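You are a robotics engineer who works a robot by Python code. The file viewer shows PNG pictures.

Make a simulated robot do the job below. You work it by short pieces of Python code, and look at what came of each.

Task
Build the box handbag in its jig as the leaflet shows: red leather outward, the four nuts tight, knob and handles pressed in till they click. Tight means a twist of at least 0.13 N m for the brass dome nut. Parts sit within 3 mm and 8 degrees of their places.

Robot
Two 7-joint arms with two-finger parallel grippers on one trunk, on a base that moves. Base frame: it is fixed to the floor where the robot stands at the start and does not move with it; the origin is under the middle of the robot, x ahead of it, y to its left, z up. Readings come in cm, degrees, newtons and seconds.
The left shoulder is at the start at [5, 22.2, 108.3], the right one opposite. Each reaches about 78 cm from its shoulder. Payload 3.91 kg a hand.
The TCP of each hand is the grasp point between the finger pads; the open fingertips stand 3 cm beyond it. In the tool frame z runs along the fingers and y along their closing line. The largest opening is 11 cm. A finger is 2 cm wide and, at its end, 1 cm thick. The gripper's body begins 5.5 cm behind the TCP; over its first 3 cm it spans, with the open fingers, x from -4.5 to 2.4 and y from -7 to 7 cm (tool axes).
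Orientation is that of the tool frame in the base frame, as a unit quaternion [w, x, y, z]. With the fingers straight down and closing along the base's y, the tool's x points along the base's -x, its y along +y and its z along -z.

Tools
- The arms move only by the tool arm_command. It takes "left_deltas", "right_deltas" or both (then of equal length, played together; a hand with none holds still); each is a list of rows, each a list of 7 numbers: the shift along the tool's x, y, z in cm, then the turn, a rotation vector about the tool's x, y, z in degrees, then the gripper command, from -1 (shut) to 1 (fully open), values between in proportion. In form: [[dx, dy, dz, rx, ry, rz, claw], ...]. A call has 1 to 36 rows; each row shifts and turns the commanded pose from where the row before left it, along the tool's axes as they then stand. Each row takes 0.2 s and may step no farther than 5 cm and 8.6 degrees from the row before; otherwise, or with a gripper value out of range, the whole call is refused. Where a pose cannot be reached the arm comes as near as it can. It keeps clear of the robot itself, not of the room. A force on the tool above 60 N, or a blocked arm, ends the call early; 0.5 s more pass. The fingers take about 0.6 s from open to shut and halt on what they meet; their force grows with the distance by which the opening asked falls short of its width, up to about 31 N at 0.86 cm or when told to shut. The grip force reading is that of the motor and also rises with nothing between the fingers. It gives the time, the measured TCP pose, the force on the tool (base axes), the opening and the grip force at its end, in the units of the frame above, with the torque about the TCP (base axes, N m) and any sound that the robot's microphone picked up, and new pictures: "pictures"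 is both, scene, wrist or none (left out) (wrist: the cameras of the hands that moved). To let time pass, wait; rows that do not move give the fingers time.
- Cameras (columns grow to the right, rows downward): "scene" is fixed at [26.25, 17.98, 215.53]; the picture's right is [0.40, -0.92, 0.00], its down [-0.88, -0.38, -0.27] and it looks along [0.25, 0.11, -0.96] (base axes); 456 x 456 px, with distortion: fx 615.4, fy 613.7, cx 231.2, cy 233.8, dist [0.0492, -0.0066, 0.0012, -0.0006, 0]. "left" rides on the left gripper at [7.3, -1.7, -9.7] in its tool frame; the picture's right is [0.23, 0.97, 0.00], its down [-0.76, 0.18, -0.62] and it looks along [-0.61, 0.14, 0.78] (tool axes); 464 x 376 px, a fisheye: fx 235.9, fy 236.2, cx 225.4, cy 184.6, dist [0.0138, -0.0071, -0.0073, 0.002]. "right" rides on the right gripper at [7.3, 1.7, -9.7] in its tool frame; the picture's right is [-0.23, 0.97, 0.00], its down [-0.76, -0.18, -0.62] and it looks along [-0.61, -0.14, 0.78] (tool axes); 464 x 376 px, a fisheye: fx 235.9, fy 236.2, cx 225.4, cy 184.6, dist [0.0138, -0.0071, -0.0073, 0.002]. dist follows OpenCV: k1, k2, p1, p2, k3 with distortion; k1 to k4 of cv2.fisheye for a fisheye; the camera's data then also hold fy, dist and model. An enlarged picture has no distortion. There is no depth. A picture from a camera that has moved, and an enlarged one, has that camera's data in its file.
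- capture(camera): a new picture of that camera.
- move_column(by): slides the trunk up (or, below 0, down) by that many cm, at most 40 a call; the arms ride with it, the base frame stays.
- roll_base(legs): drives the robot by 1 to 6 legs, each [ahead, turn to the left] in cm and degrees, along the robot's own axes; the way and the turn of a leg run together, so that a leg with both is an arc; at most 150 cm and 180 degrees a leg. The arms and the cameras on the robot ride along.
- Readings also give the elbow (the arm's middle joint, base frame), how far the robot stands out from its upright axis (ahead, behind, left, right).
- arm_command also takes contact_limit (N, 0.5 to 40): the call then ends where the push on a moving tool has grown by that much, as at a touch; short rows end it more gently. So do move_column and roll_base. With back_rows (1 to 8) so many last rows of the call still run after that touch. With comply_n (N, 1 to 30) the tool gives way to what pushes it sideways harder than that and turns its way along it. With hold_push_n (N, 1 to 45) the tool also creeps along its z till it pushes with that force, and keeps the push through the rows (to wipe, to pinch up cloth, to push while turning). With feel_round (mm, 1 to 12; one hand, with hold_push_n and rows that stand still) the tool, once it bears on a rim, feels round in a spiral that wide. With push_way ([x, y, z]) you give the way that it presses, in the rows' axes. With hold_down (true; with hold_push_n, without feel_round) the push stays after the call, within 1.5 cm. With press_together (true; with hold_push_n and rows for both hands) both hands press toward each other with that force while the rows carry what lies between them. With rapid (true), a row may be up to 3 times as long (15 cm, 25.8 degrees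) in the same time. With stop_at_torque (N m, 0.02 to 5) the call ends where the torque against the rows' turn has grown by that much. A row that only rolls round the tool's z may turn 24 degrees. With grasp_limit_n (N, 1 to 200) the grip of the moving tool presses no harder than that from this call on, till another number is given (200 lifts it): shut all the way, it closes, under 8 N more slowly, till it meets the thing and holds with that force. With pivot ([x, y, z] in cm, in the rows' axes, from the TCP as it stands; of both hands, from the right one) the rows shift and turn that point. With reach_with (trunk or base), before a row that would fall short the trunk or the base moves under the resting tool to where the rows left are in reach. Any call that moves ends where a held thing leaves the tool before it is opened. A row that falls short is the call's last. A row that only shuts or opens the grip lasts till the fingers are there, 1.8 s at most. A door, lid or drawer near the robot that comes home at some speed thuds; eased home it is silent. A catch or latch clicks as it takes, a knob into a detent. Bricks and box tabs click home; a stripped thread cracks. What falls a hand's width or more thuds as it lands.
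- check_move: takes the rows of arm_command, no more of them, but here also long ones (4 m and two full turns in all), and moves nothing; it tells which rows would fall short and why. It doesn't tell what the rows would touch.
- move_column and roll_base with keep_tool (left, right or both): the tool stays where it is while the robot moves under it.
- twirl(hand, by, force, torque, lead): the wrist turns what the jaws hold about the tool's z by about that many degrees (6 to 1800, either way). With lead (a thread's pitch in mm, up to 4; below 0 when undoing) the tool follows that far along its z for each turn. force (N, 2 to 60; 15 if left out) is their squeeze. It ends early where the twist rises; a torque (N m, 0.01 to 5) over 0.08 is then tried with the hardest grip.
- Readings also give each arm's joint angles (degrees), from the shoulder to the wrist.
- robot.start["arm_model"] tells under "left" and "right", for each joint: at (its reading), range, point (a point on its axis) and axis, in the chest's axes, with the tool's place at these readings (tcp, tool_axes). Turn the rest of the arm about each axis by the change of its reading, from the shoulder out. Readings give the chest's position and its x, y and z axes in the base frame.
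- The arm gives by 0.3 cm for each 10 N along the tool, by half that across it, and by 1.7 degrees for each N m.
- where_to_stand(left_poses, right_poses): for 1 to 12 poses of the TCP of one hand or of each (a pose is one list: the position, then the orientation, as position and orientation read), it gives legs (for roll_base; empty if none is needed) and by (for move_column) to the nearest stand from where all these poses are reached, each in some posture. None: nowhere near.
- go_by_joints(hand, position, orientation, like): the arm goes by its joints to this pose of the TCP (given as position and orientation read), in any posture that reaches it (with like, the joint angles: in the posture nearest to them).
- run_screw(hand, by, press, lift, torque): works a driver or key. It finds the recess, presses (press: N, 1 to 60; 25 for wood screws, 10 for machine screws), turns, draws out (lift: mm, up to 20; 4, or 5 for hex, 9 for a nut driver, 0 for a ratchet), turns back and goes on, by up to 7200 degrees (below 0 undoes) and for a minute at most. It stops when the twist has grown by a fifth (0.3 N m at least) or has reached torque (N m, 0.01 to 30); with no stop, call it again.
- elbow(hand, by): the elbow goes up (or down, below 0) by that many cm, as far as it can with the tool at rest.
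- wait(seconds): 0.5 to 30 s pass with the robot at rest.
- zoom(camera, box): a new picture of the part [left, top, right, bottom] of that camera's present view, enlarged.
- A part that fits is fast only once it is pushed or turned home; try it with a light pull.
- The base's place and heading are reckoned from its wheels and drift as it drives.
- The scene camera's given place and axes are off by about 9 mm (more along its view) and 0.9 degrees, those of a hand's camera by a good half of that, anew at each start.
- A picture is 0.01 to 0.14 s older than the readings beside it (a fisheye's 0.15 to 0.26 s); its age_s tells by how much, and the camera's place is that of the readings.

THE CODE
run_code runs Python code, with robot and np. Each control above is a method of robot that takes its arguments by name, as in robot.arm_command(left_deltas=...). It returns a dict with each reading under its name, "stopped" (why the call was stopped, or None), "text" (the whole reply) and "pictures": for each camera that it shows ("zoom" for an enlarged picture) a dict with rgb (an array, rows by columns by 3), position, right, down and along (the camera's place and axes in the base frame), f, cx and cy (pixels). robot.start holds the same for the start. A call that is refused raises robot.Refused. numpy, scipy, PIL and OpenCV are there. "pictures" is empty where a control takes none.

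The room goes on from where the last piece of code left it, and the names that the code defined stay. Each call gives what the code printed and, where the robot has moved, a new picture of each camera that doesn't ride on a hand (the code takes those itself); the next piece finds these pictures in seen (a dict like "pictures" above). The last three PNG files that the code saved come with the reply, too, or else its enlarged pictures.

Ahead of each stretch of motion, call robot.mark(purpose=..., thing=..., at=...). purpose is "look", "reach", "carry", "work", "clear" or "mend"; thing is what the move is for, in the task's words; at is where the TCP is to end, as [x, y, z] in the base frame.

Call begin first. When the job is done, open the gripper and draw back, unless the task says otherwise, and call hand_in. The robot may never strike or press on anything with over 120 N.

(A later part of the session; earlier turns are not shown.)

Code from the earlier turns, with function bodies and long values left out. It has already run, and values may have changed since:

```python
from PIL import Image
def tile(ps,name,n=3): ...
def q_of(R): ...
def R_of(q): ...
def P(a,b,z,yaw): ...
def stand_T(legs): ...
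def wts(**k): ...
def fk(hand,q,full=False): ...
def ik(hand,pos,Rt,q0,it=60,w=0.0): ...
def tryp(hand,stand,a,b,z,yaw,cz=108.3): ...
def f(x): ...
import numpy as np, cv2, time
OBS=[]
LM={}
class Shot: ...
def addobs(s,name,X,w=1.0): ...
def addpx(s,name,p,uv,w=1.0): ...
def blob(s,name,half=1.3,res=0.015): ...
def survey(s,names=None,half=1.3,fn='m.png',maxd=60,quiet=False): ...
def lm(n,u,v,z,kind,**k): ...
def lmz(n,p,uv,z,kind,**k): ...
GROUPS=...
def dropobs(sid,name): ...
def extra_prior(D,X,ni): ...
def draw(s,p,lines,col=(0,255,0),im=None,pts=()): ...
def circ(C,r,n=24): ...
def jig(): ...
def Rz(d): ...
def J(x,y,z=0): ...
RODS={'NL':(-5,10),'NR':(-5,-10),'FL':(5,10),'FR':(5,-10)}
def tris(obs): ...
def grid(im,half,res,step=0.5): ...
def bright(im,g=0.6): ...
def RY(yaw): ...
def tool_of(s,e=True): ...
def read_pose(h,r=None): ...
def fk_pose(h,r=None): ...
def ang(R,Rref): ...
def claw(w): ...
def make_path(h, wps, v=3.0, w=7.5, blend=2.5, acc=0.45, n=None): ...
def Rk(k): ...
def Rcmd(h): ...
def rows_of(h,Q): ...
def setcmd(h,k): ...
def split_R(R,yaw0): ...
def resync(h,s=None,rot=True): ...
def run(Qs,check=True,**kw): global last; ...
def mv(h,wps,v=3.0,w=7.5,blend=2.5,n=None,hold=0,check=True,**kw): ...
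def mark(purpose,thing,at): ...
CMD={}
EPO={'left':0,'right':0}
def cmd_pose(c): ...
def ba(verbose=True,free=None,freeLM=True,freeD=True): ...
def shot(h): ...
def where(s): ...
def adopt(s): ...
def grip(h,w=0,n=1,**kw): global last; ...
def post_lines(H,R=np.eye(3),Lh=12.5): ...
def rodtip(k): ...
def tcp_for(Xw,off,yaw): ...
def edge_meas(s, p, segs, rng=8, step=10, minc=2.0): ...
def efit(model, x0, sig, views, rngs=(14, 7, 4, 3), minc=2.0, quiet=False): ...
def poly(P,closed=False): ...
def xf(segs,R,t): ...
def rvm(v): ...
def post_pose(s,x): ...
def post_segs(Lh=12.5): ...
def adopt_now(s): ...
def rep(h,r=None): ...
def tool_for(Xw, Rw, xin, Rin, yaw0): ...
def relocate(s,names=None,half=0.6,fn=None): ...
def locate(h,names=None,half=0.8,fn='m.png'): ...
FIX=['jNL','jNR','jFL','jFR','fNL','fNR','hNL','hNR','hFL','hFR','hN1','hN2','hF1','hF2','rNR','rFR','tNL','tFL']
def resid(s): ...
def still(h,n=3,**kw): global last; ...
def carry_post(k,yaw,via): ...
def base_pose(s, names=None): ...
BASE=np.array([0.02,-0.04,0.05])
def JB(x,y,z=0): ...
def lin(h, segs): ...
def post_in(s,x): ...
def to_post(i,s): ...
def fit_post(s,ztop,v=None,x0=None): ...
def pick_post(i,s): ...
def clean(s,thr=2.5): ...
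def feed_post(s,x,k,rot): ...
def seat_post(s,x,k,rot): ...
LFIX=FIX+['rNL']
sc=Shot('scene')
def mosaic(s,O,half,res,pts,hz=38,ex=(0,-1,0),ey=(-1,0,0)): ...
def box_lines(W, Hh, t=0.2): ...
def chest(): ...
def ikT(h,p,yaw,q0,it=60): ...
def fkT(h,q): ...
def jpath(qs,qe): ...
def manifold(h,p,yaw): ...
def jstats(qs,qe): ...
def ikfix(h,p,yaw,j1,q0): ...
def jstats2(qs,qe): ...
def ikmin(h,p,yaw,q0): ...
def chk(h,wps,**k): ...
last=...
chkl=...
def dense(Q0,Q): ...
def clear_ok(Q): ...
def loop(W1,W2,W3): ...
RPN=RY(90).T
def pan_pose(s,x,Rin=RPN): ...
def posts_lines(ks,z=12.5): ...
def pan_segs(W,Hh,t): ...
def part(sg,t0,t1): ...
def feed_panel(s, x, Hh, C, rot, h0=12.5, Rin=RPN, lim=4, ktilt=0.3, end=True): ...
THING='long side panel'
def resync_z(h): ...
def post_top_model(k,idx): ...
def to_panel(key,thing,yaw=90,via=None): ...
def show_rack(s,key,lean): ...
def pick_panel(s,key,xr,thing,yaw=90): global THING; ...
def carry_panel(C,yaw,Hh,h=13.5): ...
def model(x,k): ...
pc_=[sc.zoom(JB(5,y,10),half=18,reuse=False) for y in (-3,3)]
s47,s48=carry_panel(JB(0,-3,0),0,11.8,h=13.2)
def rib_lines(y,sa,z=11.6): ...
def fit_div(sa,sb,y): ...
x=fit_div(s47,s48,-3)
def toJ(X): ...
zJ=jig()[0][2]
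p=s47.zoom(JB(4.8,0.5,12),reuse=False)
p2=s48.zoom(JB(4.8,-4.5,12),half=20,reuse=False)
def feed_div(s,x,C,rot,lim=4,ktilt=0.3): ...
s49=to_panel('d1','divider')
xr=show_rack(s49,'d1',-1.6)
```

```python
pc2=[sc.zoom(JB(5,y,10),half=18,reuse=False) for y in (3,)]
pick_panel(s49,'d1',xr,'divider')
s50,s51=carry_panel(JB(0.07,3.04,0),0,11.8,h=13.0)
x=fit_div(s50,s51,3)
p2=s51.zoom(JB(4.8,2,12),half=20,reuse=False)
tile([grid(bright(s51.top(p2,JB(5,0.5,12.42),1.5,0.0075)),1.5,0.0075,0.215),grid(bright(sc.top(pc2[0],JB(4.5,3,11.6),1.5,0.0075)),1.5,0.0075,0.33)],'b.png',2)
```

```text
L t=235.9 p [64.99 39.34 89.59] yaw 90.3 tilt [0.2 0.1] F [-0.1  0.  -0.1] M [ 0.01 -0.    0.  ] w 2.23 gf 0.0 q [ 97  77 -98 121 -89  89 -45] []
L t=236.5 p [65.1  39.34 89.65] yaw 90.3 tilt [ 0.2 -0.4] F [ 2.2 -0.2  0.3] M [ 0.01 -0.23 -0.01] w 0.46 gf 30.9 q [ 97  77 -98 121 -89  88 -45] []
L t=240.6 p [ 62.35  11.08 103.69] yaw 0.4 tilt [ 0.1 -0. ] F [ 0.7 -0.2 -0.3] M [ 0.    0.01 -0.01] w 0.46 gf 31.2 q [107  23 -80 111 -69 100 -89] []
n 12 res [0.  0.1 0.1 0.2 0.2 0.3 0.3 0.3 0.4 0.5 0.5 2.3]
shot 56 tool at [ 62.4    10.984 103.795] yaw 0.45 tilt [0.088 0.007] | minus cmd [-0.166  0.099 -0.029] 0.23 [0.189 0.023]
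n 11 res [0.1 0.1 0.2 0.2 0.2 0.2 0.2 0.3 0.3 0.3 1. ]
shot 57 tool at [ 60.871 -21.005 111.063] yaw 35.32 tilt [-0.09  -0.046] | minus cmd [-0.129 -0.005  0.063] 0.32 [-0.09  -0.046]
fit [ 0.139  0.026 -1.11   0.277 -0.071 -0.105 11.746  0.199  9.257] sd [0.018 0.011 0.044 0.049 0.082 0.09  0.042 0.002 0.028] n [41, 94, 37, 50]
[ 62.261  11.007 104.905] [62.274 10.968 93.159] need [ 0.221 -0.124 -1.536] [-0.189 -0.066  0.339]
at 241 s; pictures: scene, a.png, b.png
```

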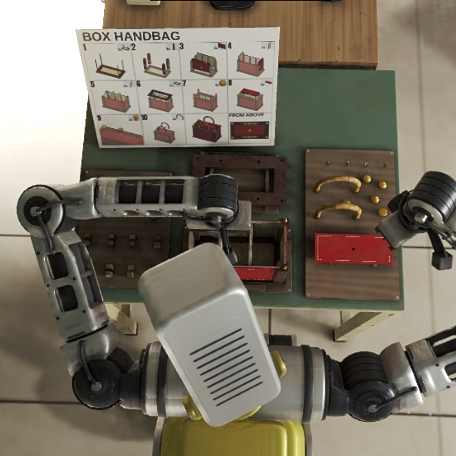

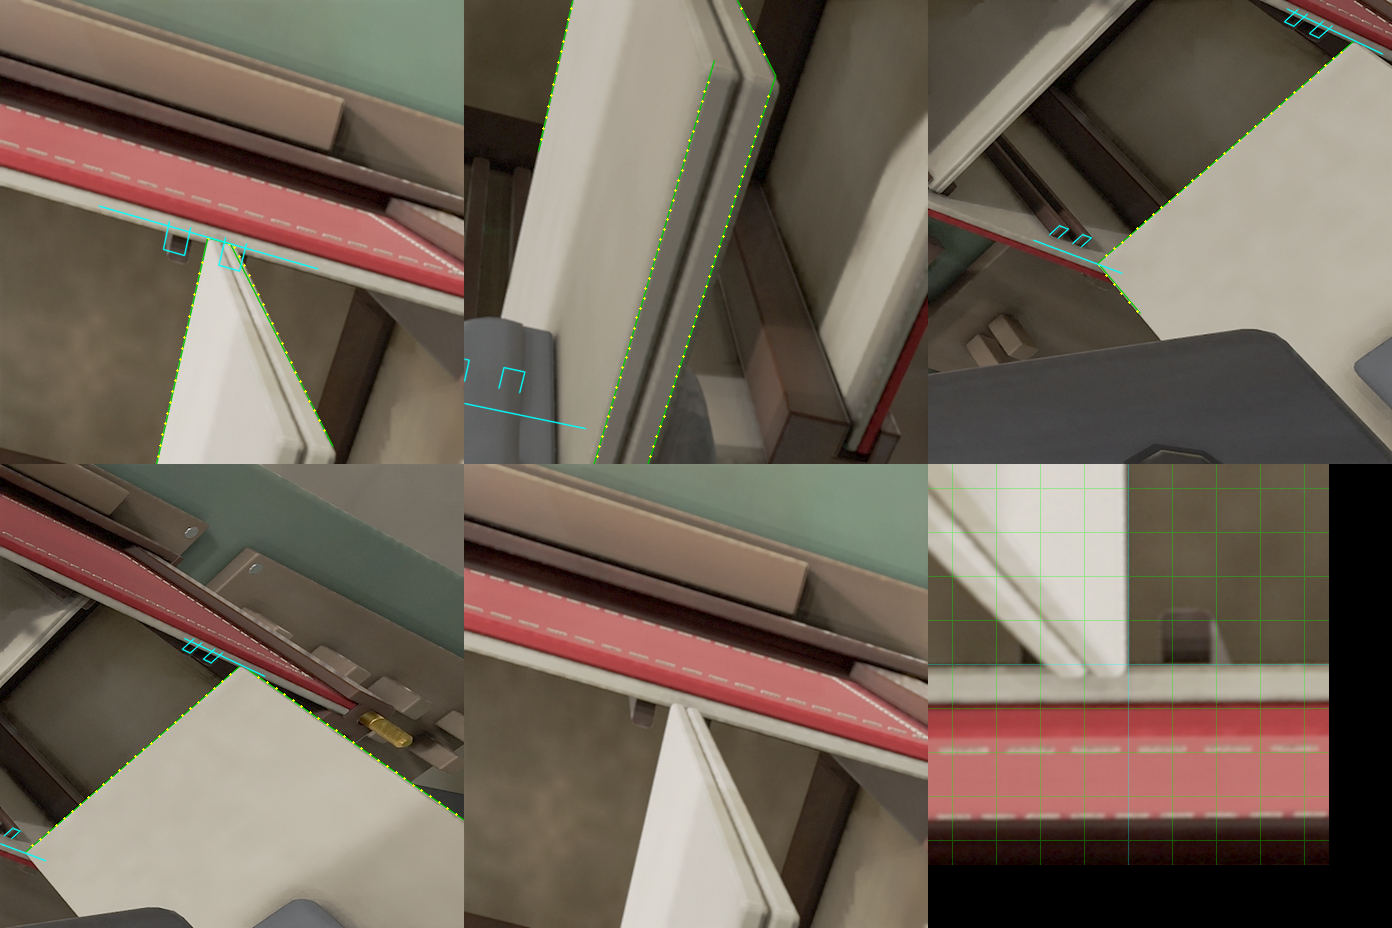

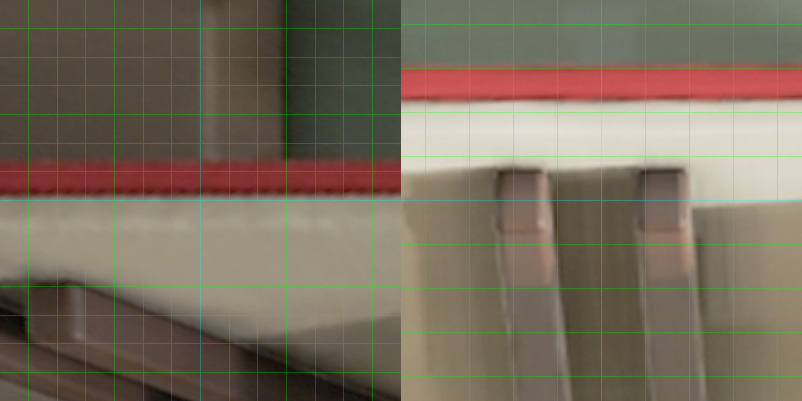

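```python
ok=feed_div(s50,x,JB(0.05,3.07,0),-90-0.15)
```

```text
L t=242.8 p [ 62.58  10.83 101.33] yaw -0.0 tilt [ 0.1 -0. ] F [-0.1  0.1  0.4] M [ 0.07 -0.03 -0.01] w 0.46 gf 30.9 q [106  23 -82 112 -71  97 -89] []
L t=248.5 p [62.64 10.85 90.7 ] yaw -0.0 tilt [ 0.1 -0.1] F [-0.2 -0.5  0.4] M [-0.02 -0.05  0.  ] w 0.46 gf 30.5 q [ 94  24 -92 117 -86  88 -87] ["stopped in row 26 (left hand): the force on the tool changed by as much as was asked; the commanded pose now lies on the row's line, as far along as t"]
height left 0.041010054740397095
at 249 s; pictures: scene
```

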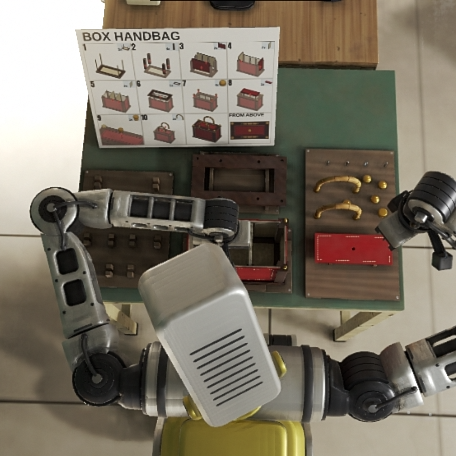

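```python
sc=Shot('scene')
FC=np.mean([LM[n]['X'] for n in GROUPS['h']],0); print(FC,[(n,np.round(LM[n]['X']-FC,2)) for n in GROUPS['h']])
pts=[FC+[a,b,0] for a in (-5,6) for b in (-8,0,8)]
a=mosaic(sc,FC+[1.5,0,0],(13,10),0.02,pts,hz=30)
Image.fromarray(grid(bright(a,0.7),(13,10),0.02,1)).save('a.png')
s52=locate('right',FIX+['lidh','tNR','tFR']); clean(s52)
ps_=[s52.zoom(FC+X,half=22,reuse=False) for X in ([-5,-10,0],[5,-10,0],[0,-7,0])]
tile([bright(p['rgb']) for p in ps_],'b.png',3)
```

```text
[80.969  7.842 80.664] [('hNL', array([-5.04,  9.99,  0.  ])), ('hN1', array([-4.62,  4.49, -0.  ])), ('hN2', array([-4.59, -4.52, -0.  ])), ('hNR', array([ -4.97, -10.02,   0.01])), ('hFL', array([ 4.97, 10.03, -0.  ])), ('hF1', array([ 4.59,  4.51, -0.  ])), ('hF2', array([ 4.62, -4.49,  0.  ])), ('hFR', array([ 5.05, -9.99,  0.  ]))]
n 10 res [0.1 0.1 0.2 0.2 0.2 0.2 0.2 0.3 0.3 0.4]
shot 59 tool at [ 60.877 -21.012 111.042] yaw 35.29 tilt [-0.11  -0.014] | minus cmd [-0.123 -0.012  0.042] 0.29 [-0.11  -0.014]
at 249 s; pictures: a.png, b.png
```

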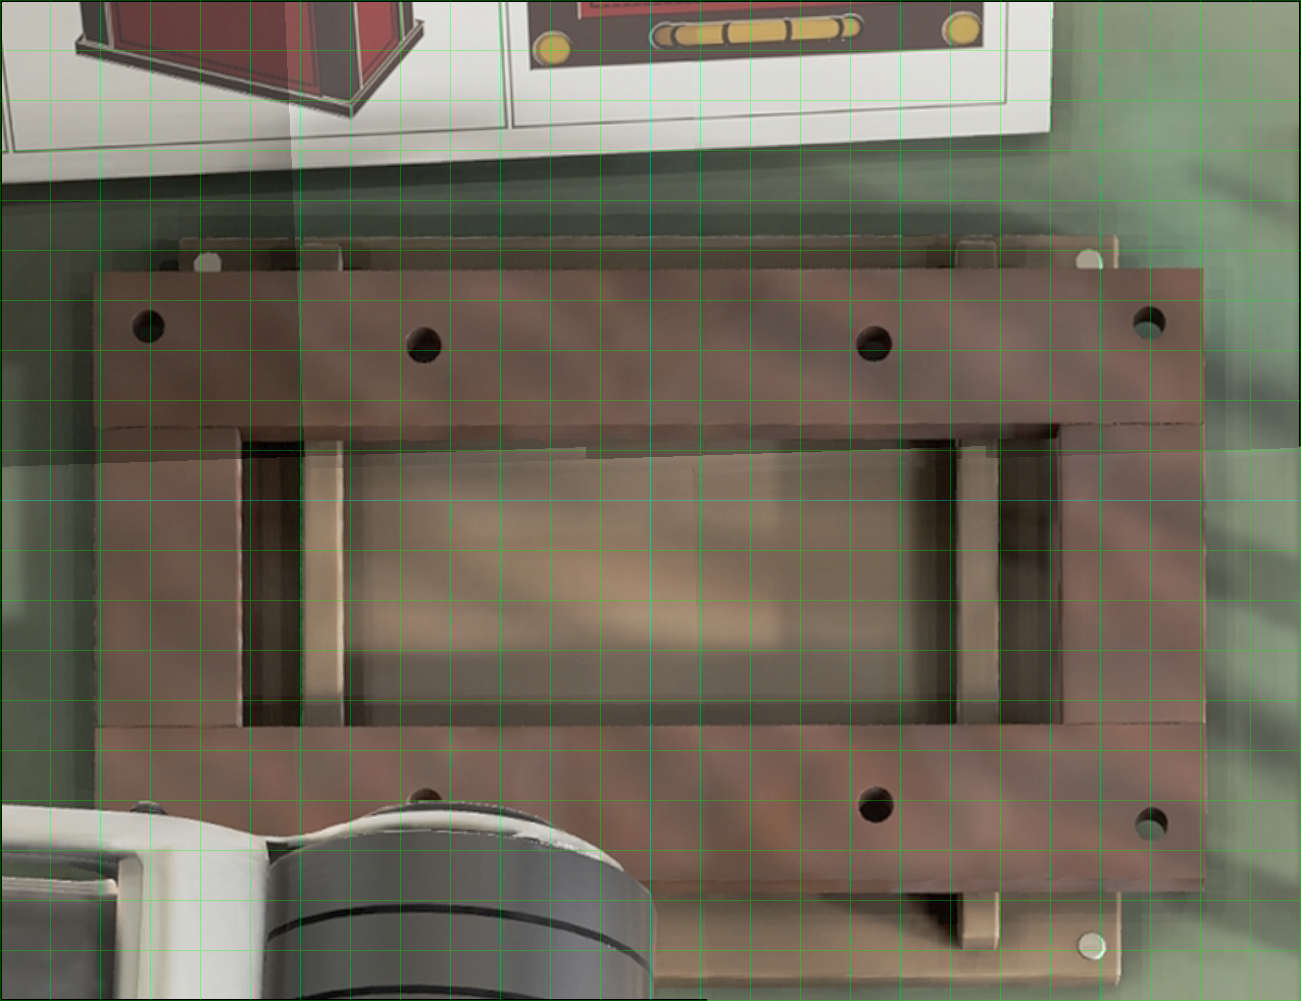

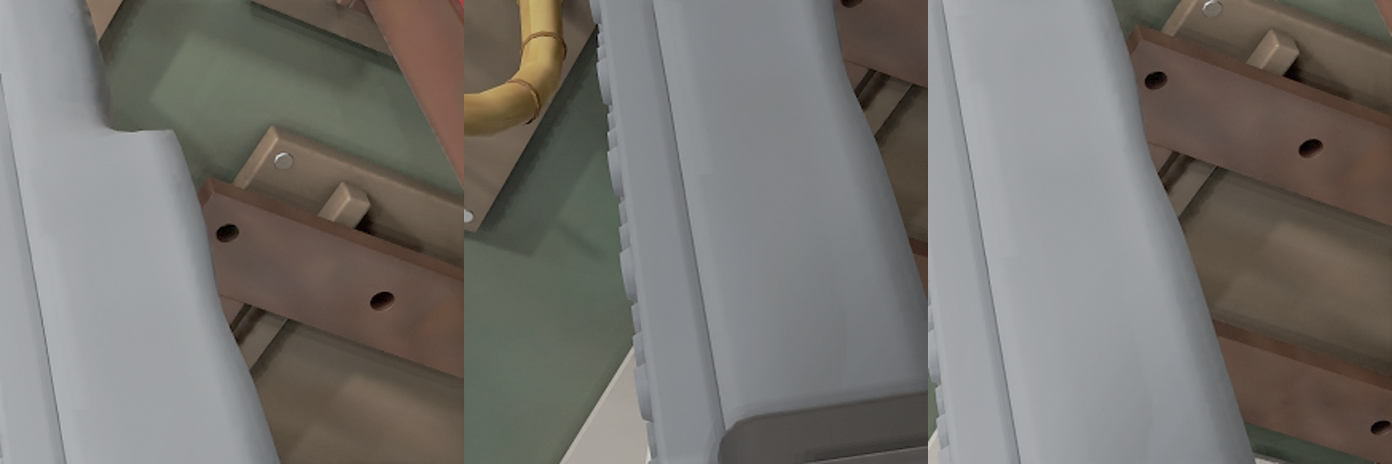

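```python
resync_z('left'); p0=CMD['left']['p'].copy()
yf=0.21; G=FC+Rz(yf)@[4.55,0,1.9]
print(chkl('left',[(np.r_[p0[:2],100.5],0),(np.r_[G[:2]-[3,0],98],90),(G,90),(G+[0,0,3],90),(G+[-3,0,16],90),(JB(4.55,0,18),90),(JB(4.55,0,15),90)]))
mark('clear','divider',p0+[0,0,8]); grip('left',2.4)
mark('reach','top frame',G+[0,0,6])
mv('left',[(np.r_[p0[:2],100],None,None,(0,0,0)),(np.r_[G[:2]-[5,0],99],85,5.0),(G+[0,0,6],90+yf)],v=3.2,w=8.2,blend=4,hold=2)
s53=locate('left',LFIX); clean(s53); s54=locate('right',FIX+['lidh','tNR','tFR']); clean(s54)
sc=Shot('scene')
tile([cv2.resize(s53.p['rgb'],None,fx=1.5,fy=1.5),cv2.resize(s54.p['rgb'],None,fx=1.5,fy=1.5)],'a.png',2)
```

```text
every row is in reach
L t=249.1 p [62.65 10.86 90.69] yaw -0.0 tilt [ 0.1 -0.1] F [-0.8 -0.7  0.3] M [ 0.01 -0.04  0.01] w 2.44 gf 0.1 q [ 94  24 -92 117 -86  88 -87] []
L t=253.2 p [85.3   7.89 88.26] yaw 90.3 tilt [ 0.2 -0. ] F [0.3 0.2 0.2] M [ 0.04  0.03 -0.01] w 4.94 gf 0.1 q [ 92  -1 -98  45 -83  86 -44] []
n 7 res [0.4 0.4 0.6 0.7 1.  1.4 1.6]
shot 60 tool at [85.506  7.849 88.256] yaw 90.14 tilt [0.18  0.046] | minus cmd [-0.013 -0.009 -0.307] -0.07 [0.18  0.046]
n 10 res [0.  0.1 0.1 0.2 0.2 0.2 0.2 0.2 0.3 0.5]
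shot 61 tool at [ 60.872 -21.01  111.063] yaw 35.32 tilt [-0.095 -0.045] | minus cmd [-0.128 -0.01   0.063] 0.32 [-0.095 -0.045]
at 253 s; pictures: scene, a.png
```

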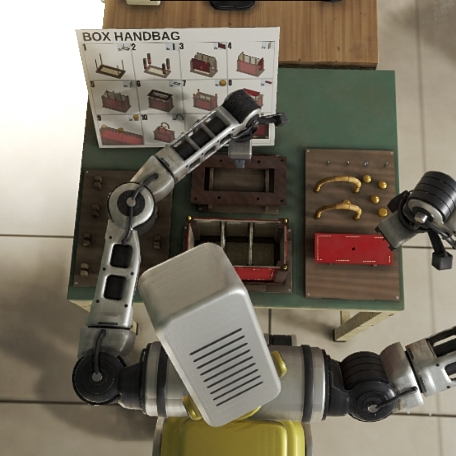

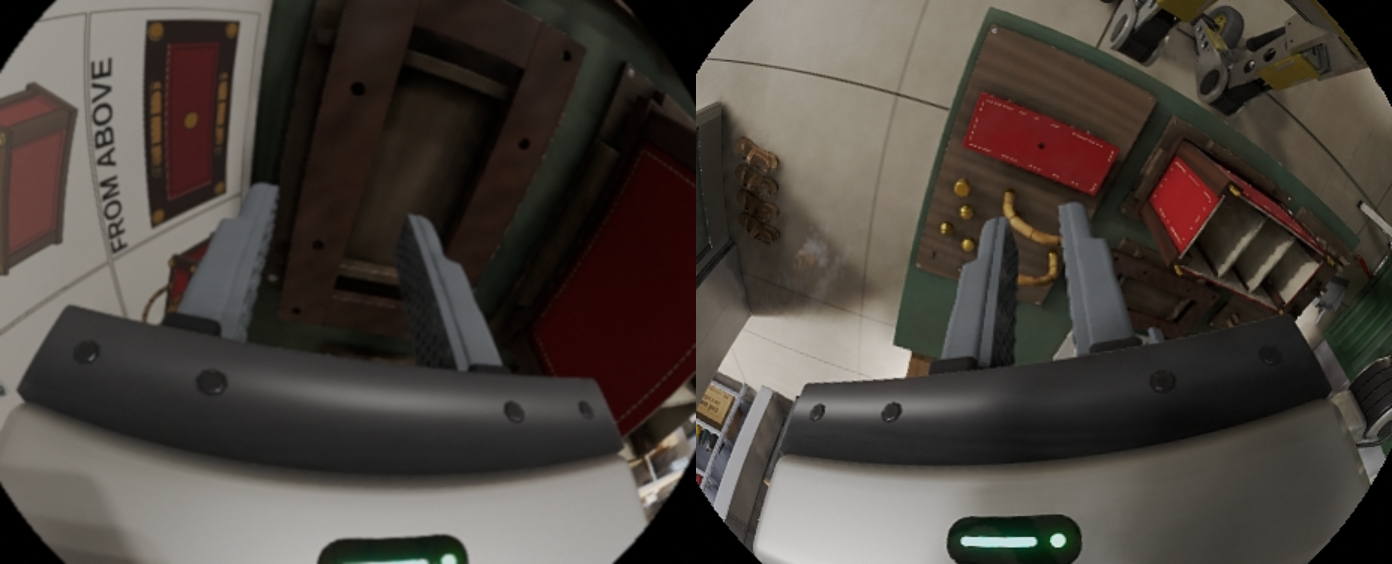

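```python
def fit_rods(views,h0=12.9):
    def model(x,k):
        s,p,key=views[k]; C,yaw=jig(); X=C+np.r_[x[:2],0]+Rz(yaw+x[2])@np.r_[RODS[key],0]
        d=X-s.pose()[1]; n=np.cross(d,[0,0,1]); n/=np.linalg.norm(n)
        return [(X+sg*x[3]*n+[0,0,h0],X+sg*x[3]*n+[0,0,13.85]) for sg in (-1,1)]
    x,ims=efit(model,np.r_[BASE,0.25],[0.06,0.06,0.3,0.02],[(s,p) for s,p,k in views],rngs=(5,4,3))
    C,yaw=jig()
    ims=[draw(s,p,[circ(C+np.r_[x[:2],14.0]+Rz(yaw+x[2])@np.r_[RODS[k],0],0.17)],im=im,col=(255,0,255)) for (s,p,k),im in zip(views,ims)]
    return x,ims
def crop(s,p,im,X,r=60,z=3):
    u,v=np.round(s.px(X,p)[0]).astype(int); im=np.pad(im,((r,r),(r,r),(0,0))); return cv2.resize(im[v:v+2*r,u:u+2*r],None,fx=z,fy=z,interpolation=cv2.INTER_CUBIC)
vr=[(sc,sc.zoom(JB(*RODS[k],13.5),half=12,reuse=False),k) for k in ('FL','FR','NR')]+[(s54,s54.zoom(JB(*RODS[k],13.5),half=14,reuse=False),k) for k in ('FL','FR','NR','NL')]
xb,ims=fit_rods(vr); print(BASE)
tile([crop(s,p,im,JB(*RODS[k],13.5),80,2) for (s,p,k),im in zip(vr,ims)],'a.png',4)
```

```text
fit [0.042 0.038 0.088 0.252] sd [0.007 0.008 0.036 0.005] n [4, 4, 4, 3, 6, 6, 8]
[0.058 0.061 0.047]
at 253 s; pictures: a.png
```

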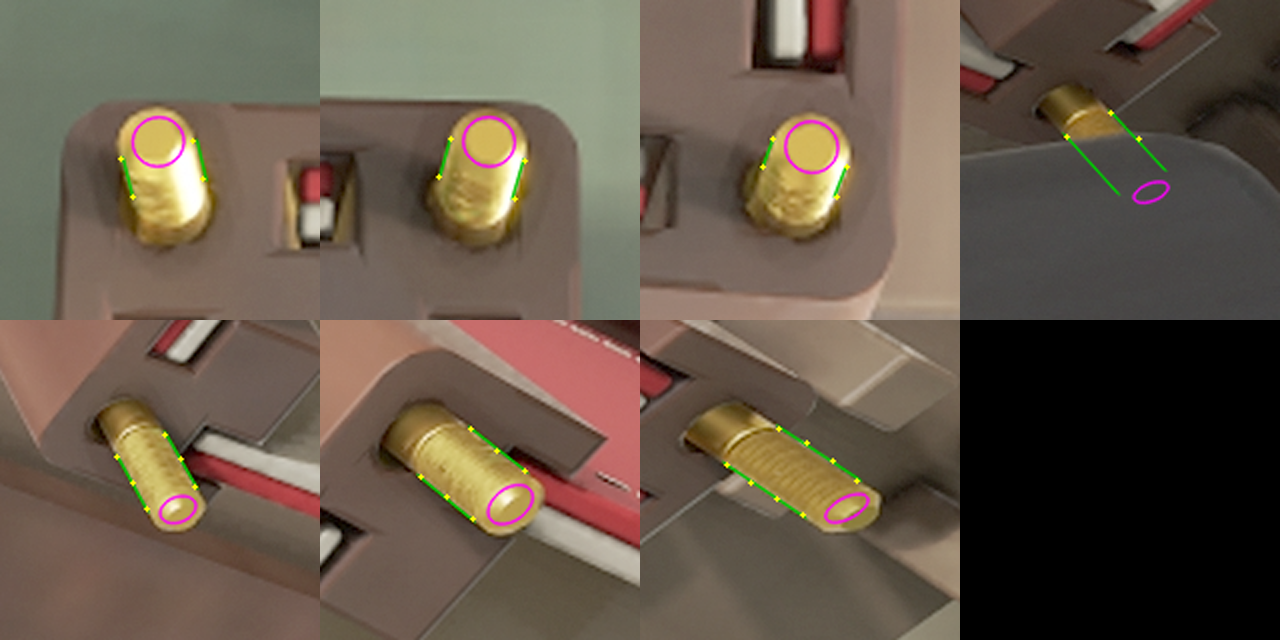

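```python
BASE[:]=xb[:3]
adopt_now(s53); G=FC+Rz(yf)@[4.55,0,1.9]
mark('reach','top frame',G)
Q=make_path('left',[(G+[0,0,2.5],90+yf,4.8,0.3*CMD['left']['tilt']),(G,None,4.5)],v=1.6,blend=1.0)
run({'left':Q})
grip('left',0,n=1)
last=robot.wait(seconds=0.5); rep('left')
s55=shot('left'); survey(s55,GROUPS['h']+['jFR','fNR','fNL'],half=0.7,fn='b.png')
Image.fromarray(cv2.resize(bright(s55.p['rgb']),None,fx=1.5,fy=1.5)).save('a.png')
```

```text
L t=254.6 p [85.42  7.75 82.87] yaw 90.3 tilt [0.2 0.1] F [ 0.1 -0.8 -1.5] M [ 0.   -0.02 -0.04] w 4.54 gf 0.1 q [  86   -2 -100   42  -86   81  -45] []
L t=255.6 p [85.48  7.78 82.88] yaw 90.3 tilt [0.2 0.1] F [ 0.8 -0.2 -0.3] M [ 0.06  0.02 -0.05] w 3.01 gf 30.9 q [  86   -2 -100   42  -86   81  -45] []
L t=256.1 p [85.47  7.78 82.88] yaw 90.3 tilt [0.2 0.1] F [ 0.7 -0.6  0.1] M [ 0.05  0.1  -0.03] w 3.01 gf 30.7 q [  86   -2 -100   42  -86   81  -45] []
63 hN1 [-0.163 -0.068]; 63 hN2 [-0.133 -0.051]; 63 hNR [-0.105 -0.059]; 63 hFL None; 63 hF1 [-0.148 -0.012]; 63 hF2 [-0.117 -0.038]; 63 fNR None; 63 fNL None;
at 256 s; pictures: scene, b.png, a.png
```

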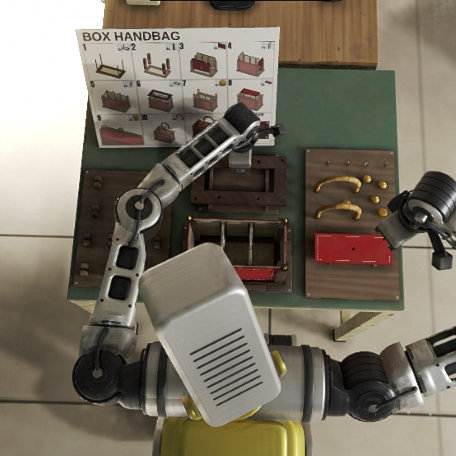

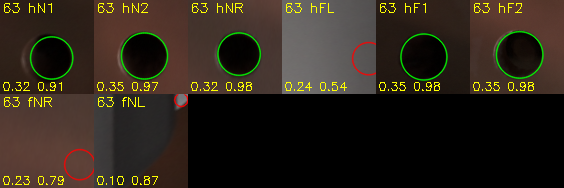

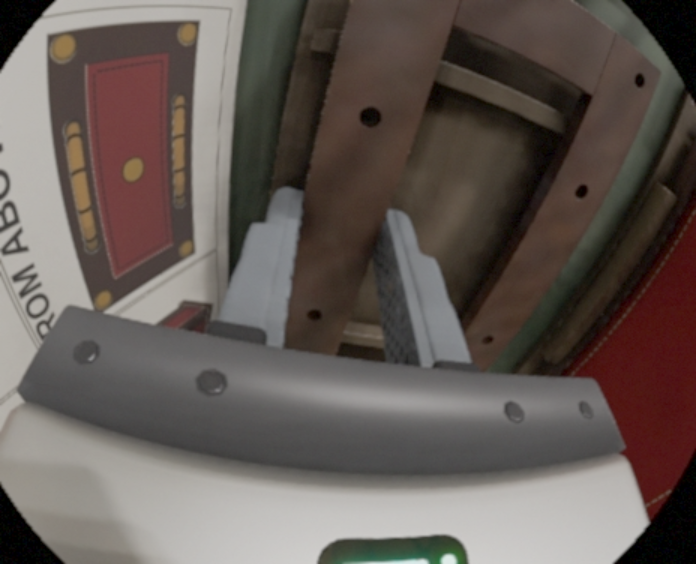

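```python
for o in [o for o in OBS if o[0]==s55.id]: dropobs(o[0],o[1])
for n in GROUPS['h']: LM[n]['gone']=True
THING='top frame'; p0=CMD['left']['p'].copy(); tg=JB(4.55,0,14.1+0.5+0.7+2.2-0.3)
mark('carry','top frame',tg)
mv('left',[(p0+[0,0,3],),(p0+[-3,0,16.8],),(tg+[0,0,2.0],90+jig()[1]+BASE[2]),(tg,)],v=2.8,blend=3.5,hold=3)
s56=locate('left',LFIX); clean(s56); s57=locate('right',FIX+['lidh','tNR','tFR']); clean(s57); sc=Shot('scene')
tile([cv2.resize(bright(s56.p['rgb'],0.8),None,fx=1.5,fy=1.5),cv2.resize(s57.p['rgb'],None,fx=1.5,fy=1.5)],'a.png',2)
```

```text
L t=259.6 p [66.87  7.75 97.41] yaw 90.3 tilt [0.2 0.1] F [-0.6 -0.1 -1.2] M [-0.01 -0.02 -0.02] w 3.01 gf 30.3 q [105  17 -91 102 -76  90  -5] []
n 2 res [0.6 0.9]
shot 64 tool at [67.073  7.772 97.369] yaw 90.27 tilt [0.16  0.021] | minus cmd [ 0.032 -0.07   0.145] 0.01 [0.106 0.007]
n 7 res [0.1 0.1 0.1 0.2 0.2 0.2 0.4]
shot 65 tool at [ 60.87  -21.015 111.061] yaw 35.31 tilt [-0.09  -0.043] | minus cmd [-0.13  -0.015  0.061] 0.31 [-0.09  -0.043]
at 260 s; pictures: scene, a.png
```

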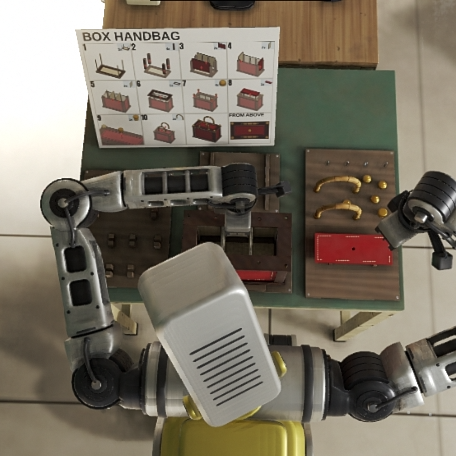

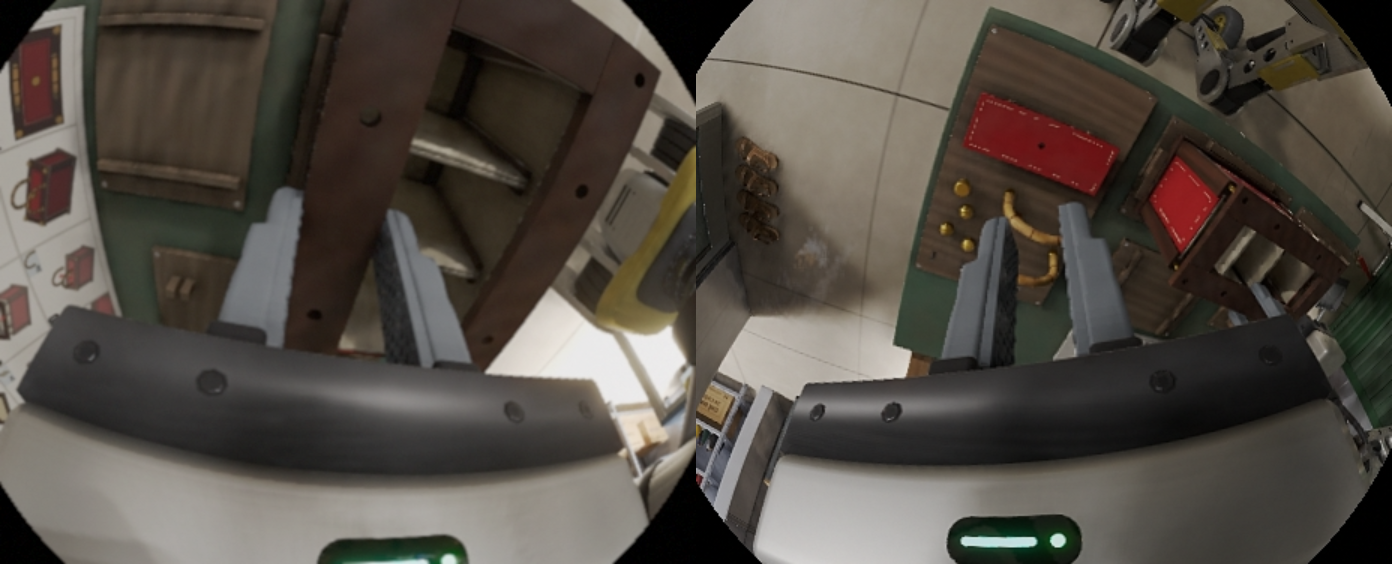

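```python
HOLES={'NL':(-5,10,.32),'NR':(-5,-10,.32),'FL':(5,10,.32),'FR':(5,-10,.32),'N1':(-4.6,4.5,.35),'N2':(-4.6,-4.5,.35),'F1':(4.6,4.5,.35),'F2':(4.6,-4.5,.35)}
def frame_pose(x): return JB(*x[:3]),Rz(jig()[1]+BASE[2])@rvm(x[3:6])
def hole_segs(k): a,b,r=HOLES[k]; return poly(circ([a,b,0],r*1.02,10))
FE={'right':((-6.1,-11.1,0),(6.1,-11.1,0)),'left':((-6.1,11.1,0),(6.1,11.1,0)),'far':((6.1,-11.1,0),(6.1,11.1,0)),'near':((-6.1,-11.1,0),(-6.1,11.1,0)),'wn':((-3,-8.2,0),(-3,8.2,0)),'wr':((-3,-8.2,0),(3,-8.2,0))}
def fit_frame(spec,x0,sig=(0.3,0.3,0.3,1,1,0.5),rngs=(14,8,4,3),hz=(14,20)):
    O,Rf=frame_pose(x0)
    vs=[(s,s.zoom(O+Rf@np.r_[HOLES[k][:2],0],half=hz[0] if s.cam=='scene' else hz[1],reuse=False)) for s,k,e in spec]
    def model(x,i):
        O,Rf=frame_pose(x); s,k,e=spec[i]; return xf(hole_segs(k)+[FE[n] for n in e],Rf,O)
    x,ims=efit(model,x0,sig,vs,rngs=rngs); O,Rf=frame_pose(x)
    print({k:np.round(toJ(O+Rf@np.r_[HOLES[k][:2],-0.7])[0]-np.r_[RODS[k],0],2).tolist() for k in RODS})
    return x,ims,vs
t,R=tool_of(s56); x0=np.r_[toJ(t)[0]+[-4.55,0,-2.2],0,0,0]; print(x0)
spec=[(s57,'NR',['right']),(s57,'FR',['far']),(s57,'NL',['left']),(s57,'N2',['wn']),(sc,'FR',['right','far']),(sc,'NR',['right']),(sc,'N2',['wn'])]
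xF,ims,vs=fit_frame(spec,x0)
tile(ims,'a.png',4)
```

```text
[ 0.032 -0.07  15.145  0.     0.     0.   ]
fit [-0.067  0.025 15.365 -0.031 -0.1   -0.101] sd [0.004 0.003 0.006 0.029 0.072 0.03 ] n [48, 44, 43, 65, 61, 40, 62]
{'NL': [-0.05, 0.03, 14.65], 'NR': [-0.08, 0.03, 14.66], 'FL': [-0.05, 0.02, 14.67], 'FR': [-0.08, 0.02, 14.68]}
at 260 s; pictures: a.png
```

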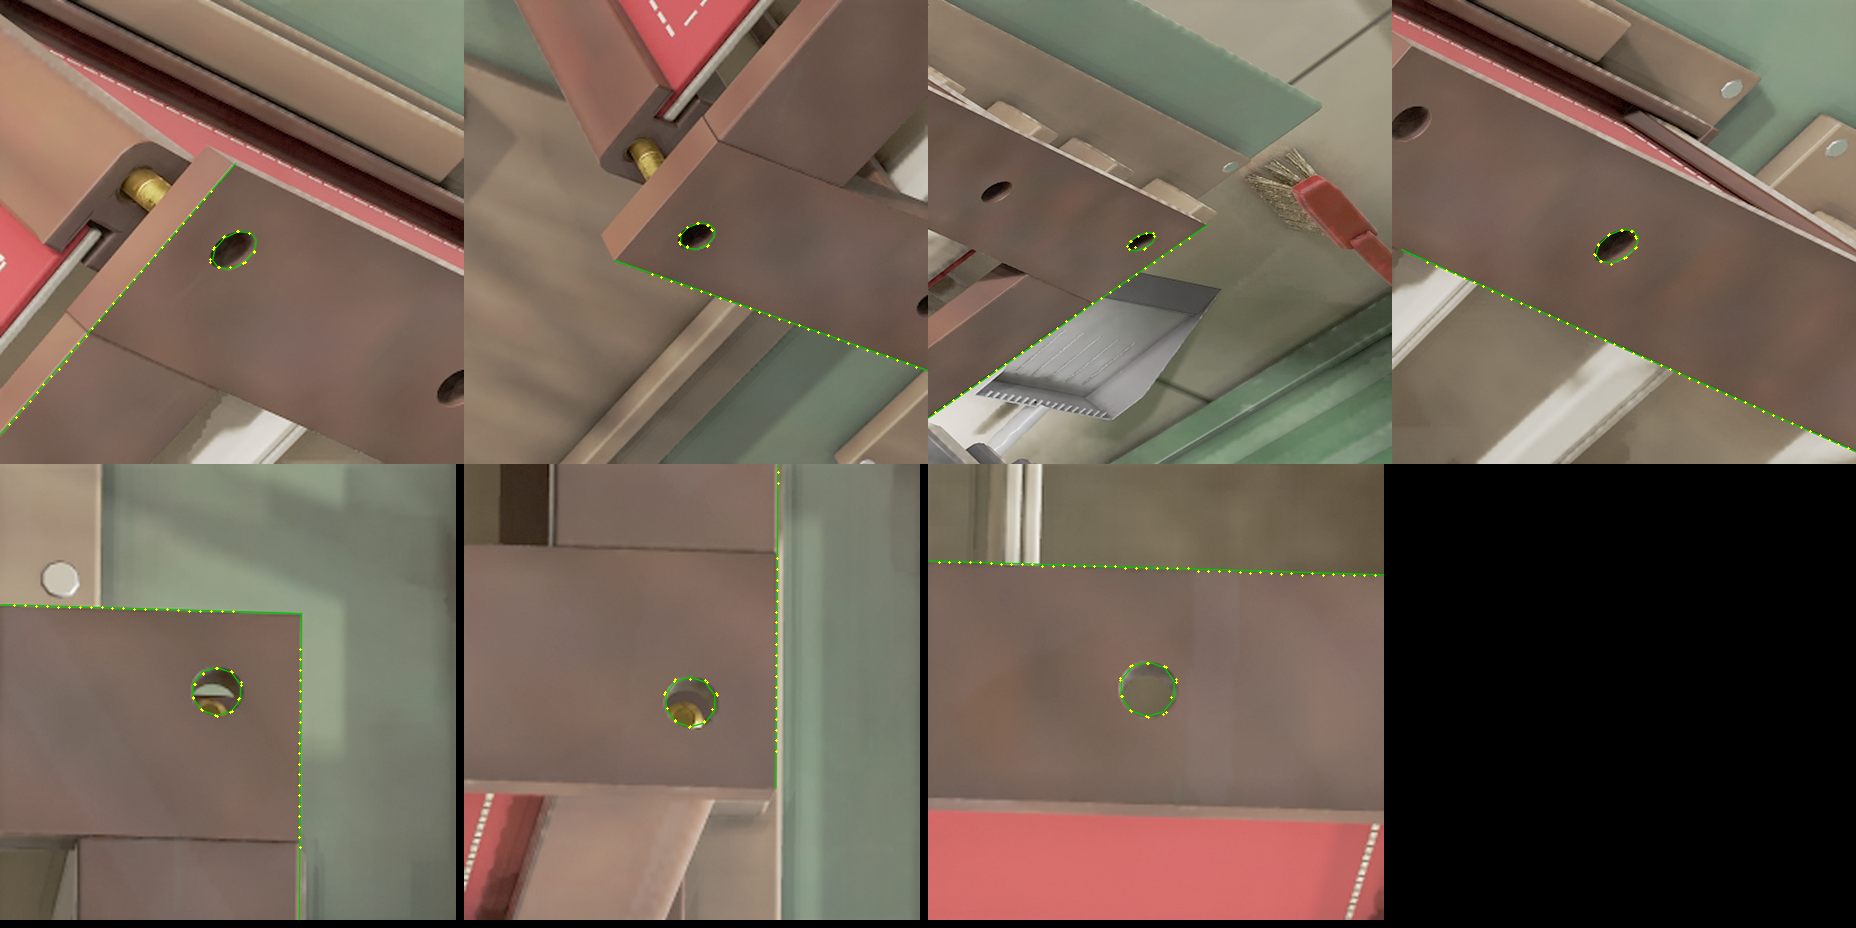

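```python
c=CMD['left']; p=c['p']+[0.065,-0.02,0]
mark('carry','top frame',p+[0,0,-2.17])
Q=lin('left',[(p+[0,0,-0.3],c['yaw']+0.08,None,None,0.15),(p+[0,0,-2.6],None,None,None,0.2)])
run({'left':Q},contact_limit=5); EPO['left']+=1
last=robot.wait(seconds=0.5); rep('left'); resync_z('left')
s58=locate('right',FIX+['lidh','tNR','tFR']); clean(s58); sc=Shot('scene')
def fspec(s): return [(s,'NR',['right']),(s,'FR',['far']),(s,'NL',['left']),(s,'N2',['wn']),(sc,'FR',['right','far']),(sc,'NR',['right']),(sc,'N2',['wn'])]
x0=np.r_[0,0,xF[2]+read_pose('left')[0][2]-97.41,0,0,0]
xF2,ims,vs=fit_frame(fspec(s58),x0); tile(ims,'a.png',4)
```

```text
L t=262.8 p [67.07  7.94 95.79] yaw 90.3 tilt [0.2 0.1] F [-0.4  0.5 -0.4] M [-0.01 -0.06  0.03] w 3.01 gf 31.1 q [103  17 -93 102 -78  89  -5] ["stopped in row 13 (left hand): the force on the tool changed by as much as was asked; the commanded pose now lies on the row's line, as far along as t"]
L t=263.3 p [67.07  7.94 95.79] yaw 90.3 tilt [0.2 0.1] F [ 0.2 -0.3  0.5] M [ 0.03 -0.06  0.05] w 3.01 gf 31.6 q [103  17 -93 102 -78  89  -5] []
n 7 res [0.1 0.1 0.2 0.2 0.2 0.3 0.3]
shot 67 tool at [ 60.867 -21.016 111.064] yaw 35.31 tilt [-0.089 -0.043] | minus cmd [-0.133 -0.016  0.064] 0.31 [-0.089 -0.043]
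fit [ 0.082  0.131 13.726 -0.086 -0.055 -0.081] sd [0.004 0.003 0.007 0.032 0.079 0.031] n [48, 45, 40, 63, 64, 42, 60]
{'NL': [0.1, 0.14, 13.01], 'NR': [0.07, 0.14, 13.04], 'FL': [0.1, 0.12, 13.02], 'FR': [0.07, 0.12, 13.05]}
at 263 s; pictures: scene, a.png
```

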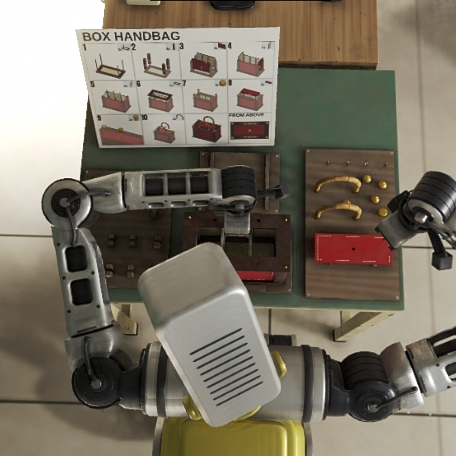

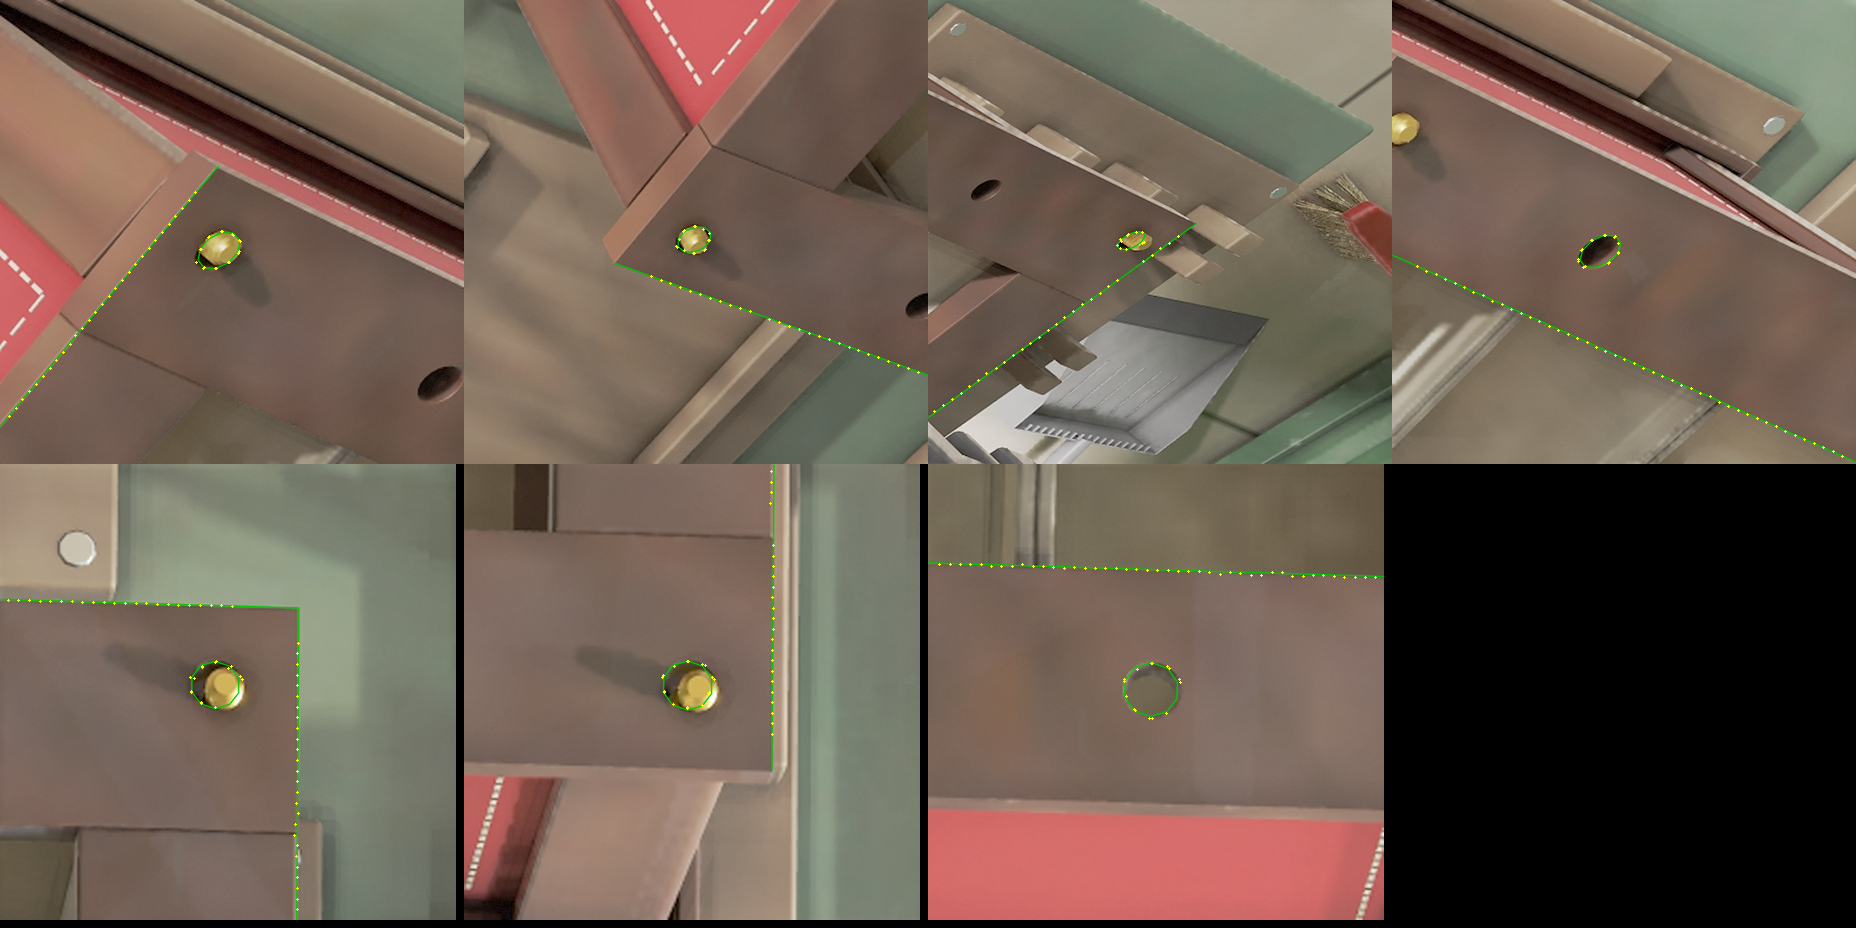

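```python
c=CMD['left']; p=c['p'].copy(); d=np.array([-0.10,-0.16,0])
mark('work','top frame',p+d+[0,0,-0.5])
Q=np.array([np.r_[p+d*min(1,i/6),c['yaw']+0.08*min(1,i/6),c['tilt'],0] for i in range(1,11)])
run({'left':Q},hold_push_n=3.5); EPO['left']+=1
last=robot.wait(seconds=0.5); rep('left'); resync_z('left')
s59=locate('right',FIX+['lidh','tNR','tFR']); clean(s59); sc=Shot('scene')
x0=np.r_[0,0,xF[2]+read_pose('left')[0][2]-97.41,0,0,0]
xF2,ims,vs=fit_frame(fspec(s59),x0); tile(ims,'a.png',4)
```

```text
L t=265.4 p [66.94  7.7  95.28] yaw 90.3 tilt [0.1 0.1] F [0.1 0.1 2.3] M [ 0.01 -0.03  0.01] w 3.01 gf 30.8 q [103  17 -93 102 -78  88  -5] []
L t=266.0 p [66.94  7.7  95.28] yaw 90.3 tilt [0.1 0.1] F [0.8 0.  2.1] M [-0.02 -0.   -0.05] w 3.01 gf 31.2 q [103  17 -93 102 -78  88  -5] []
n 7 res [0.  0.1 0.1 0.1 0.2 0.2 0.2]
shot 69 tool at [ 60.862 -21.013 111.066] yaw 35.31 tilt [-0.089 -0.044] | minus cmd [-0.138 -0.013  0.066] 0.31 [-0.089 -0.044]
fit [-0.023 -0.054 13.316 -0.059 -0.021 -0.08 ] sd [0.004 0.003 0.007 0.035 0.079 0.032] n [42, 47, 40, 63, 65, 44, 63]
{'NL': [-0.01, -0.05, 12.6], 'NR': [-0.04, -0.05, 12.62], 'FL': [-0.01, -0.06, 12.61], 'FR': [-0.04, -0.06, 12.63]}
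at 266 s; pictures: scene, a.png
```

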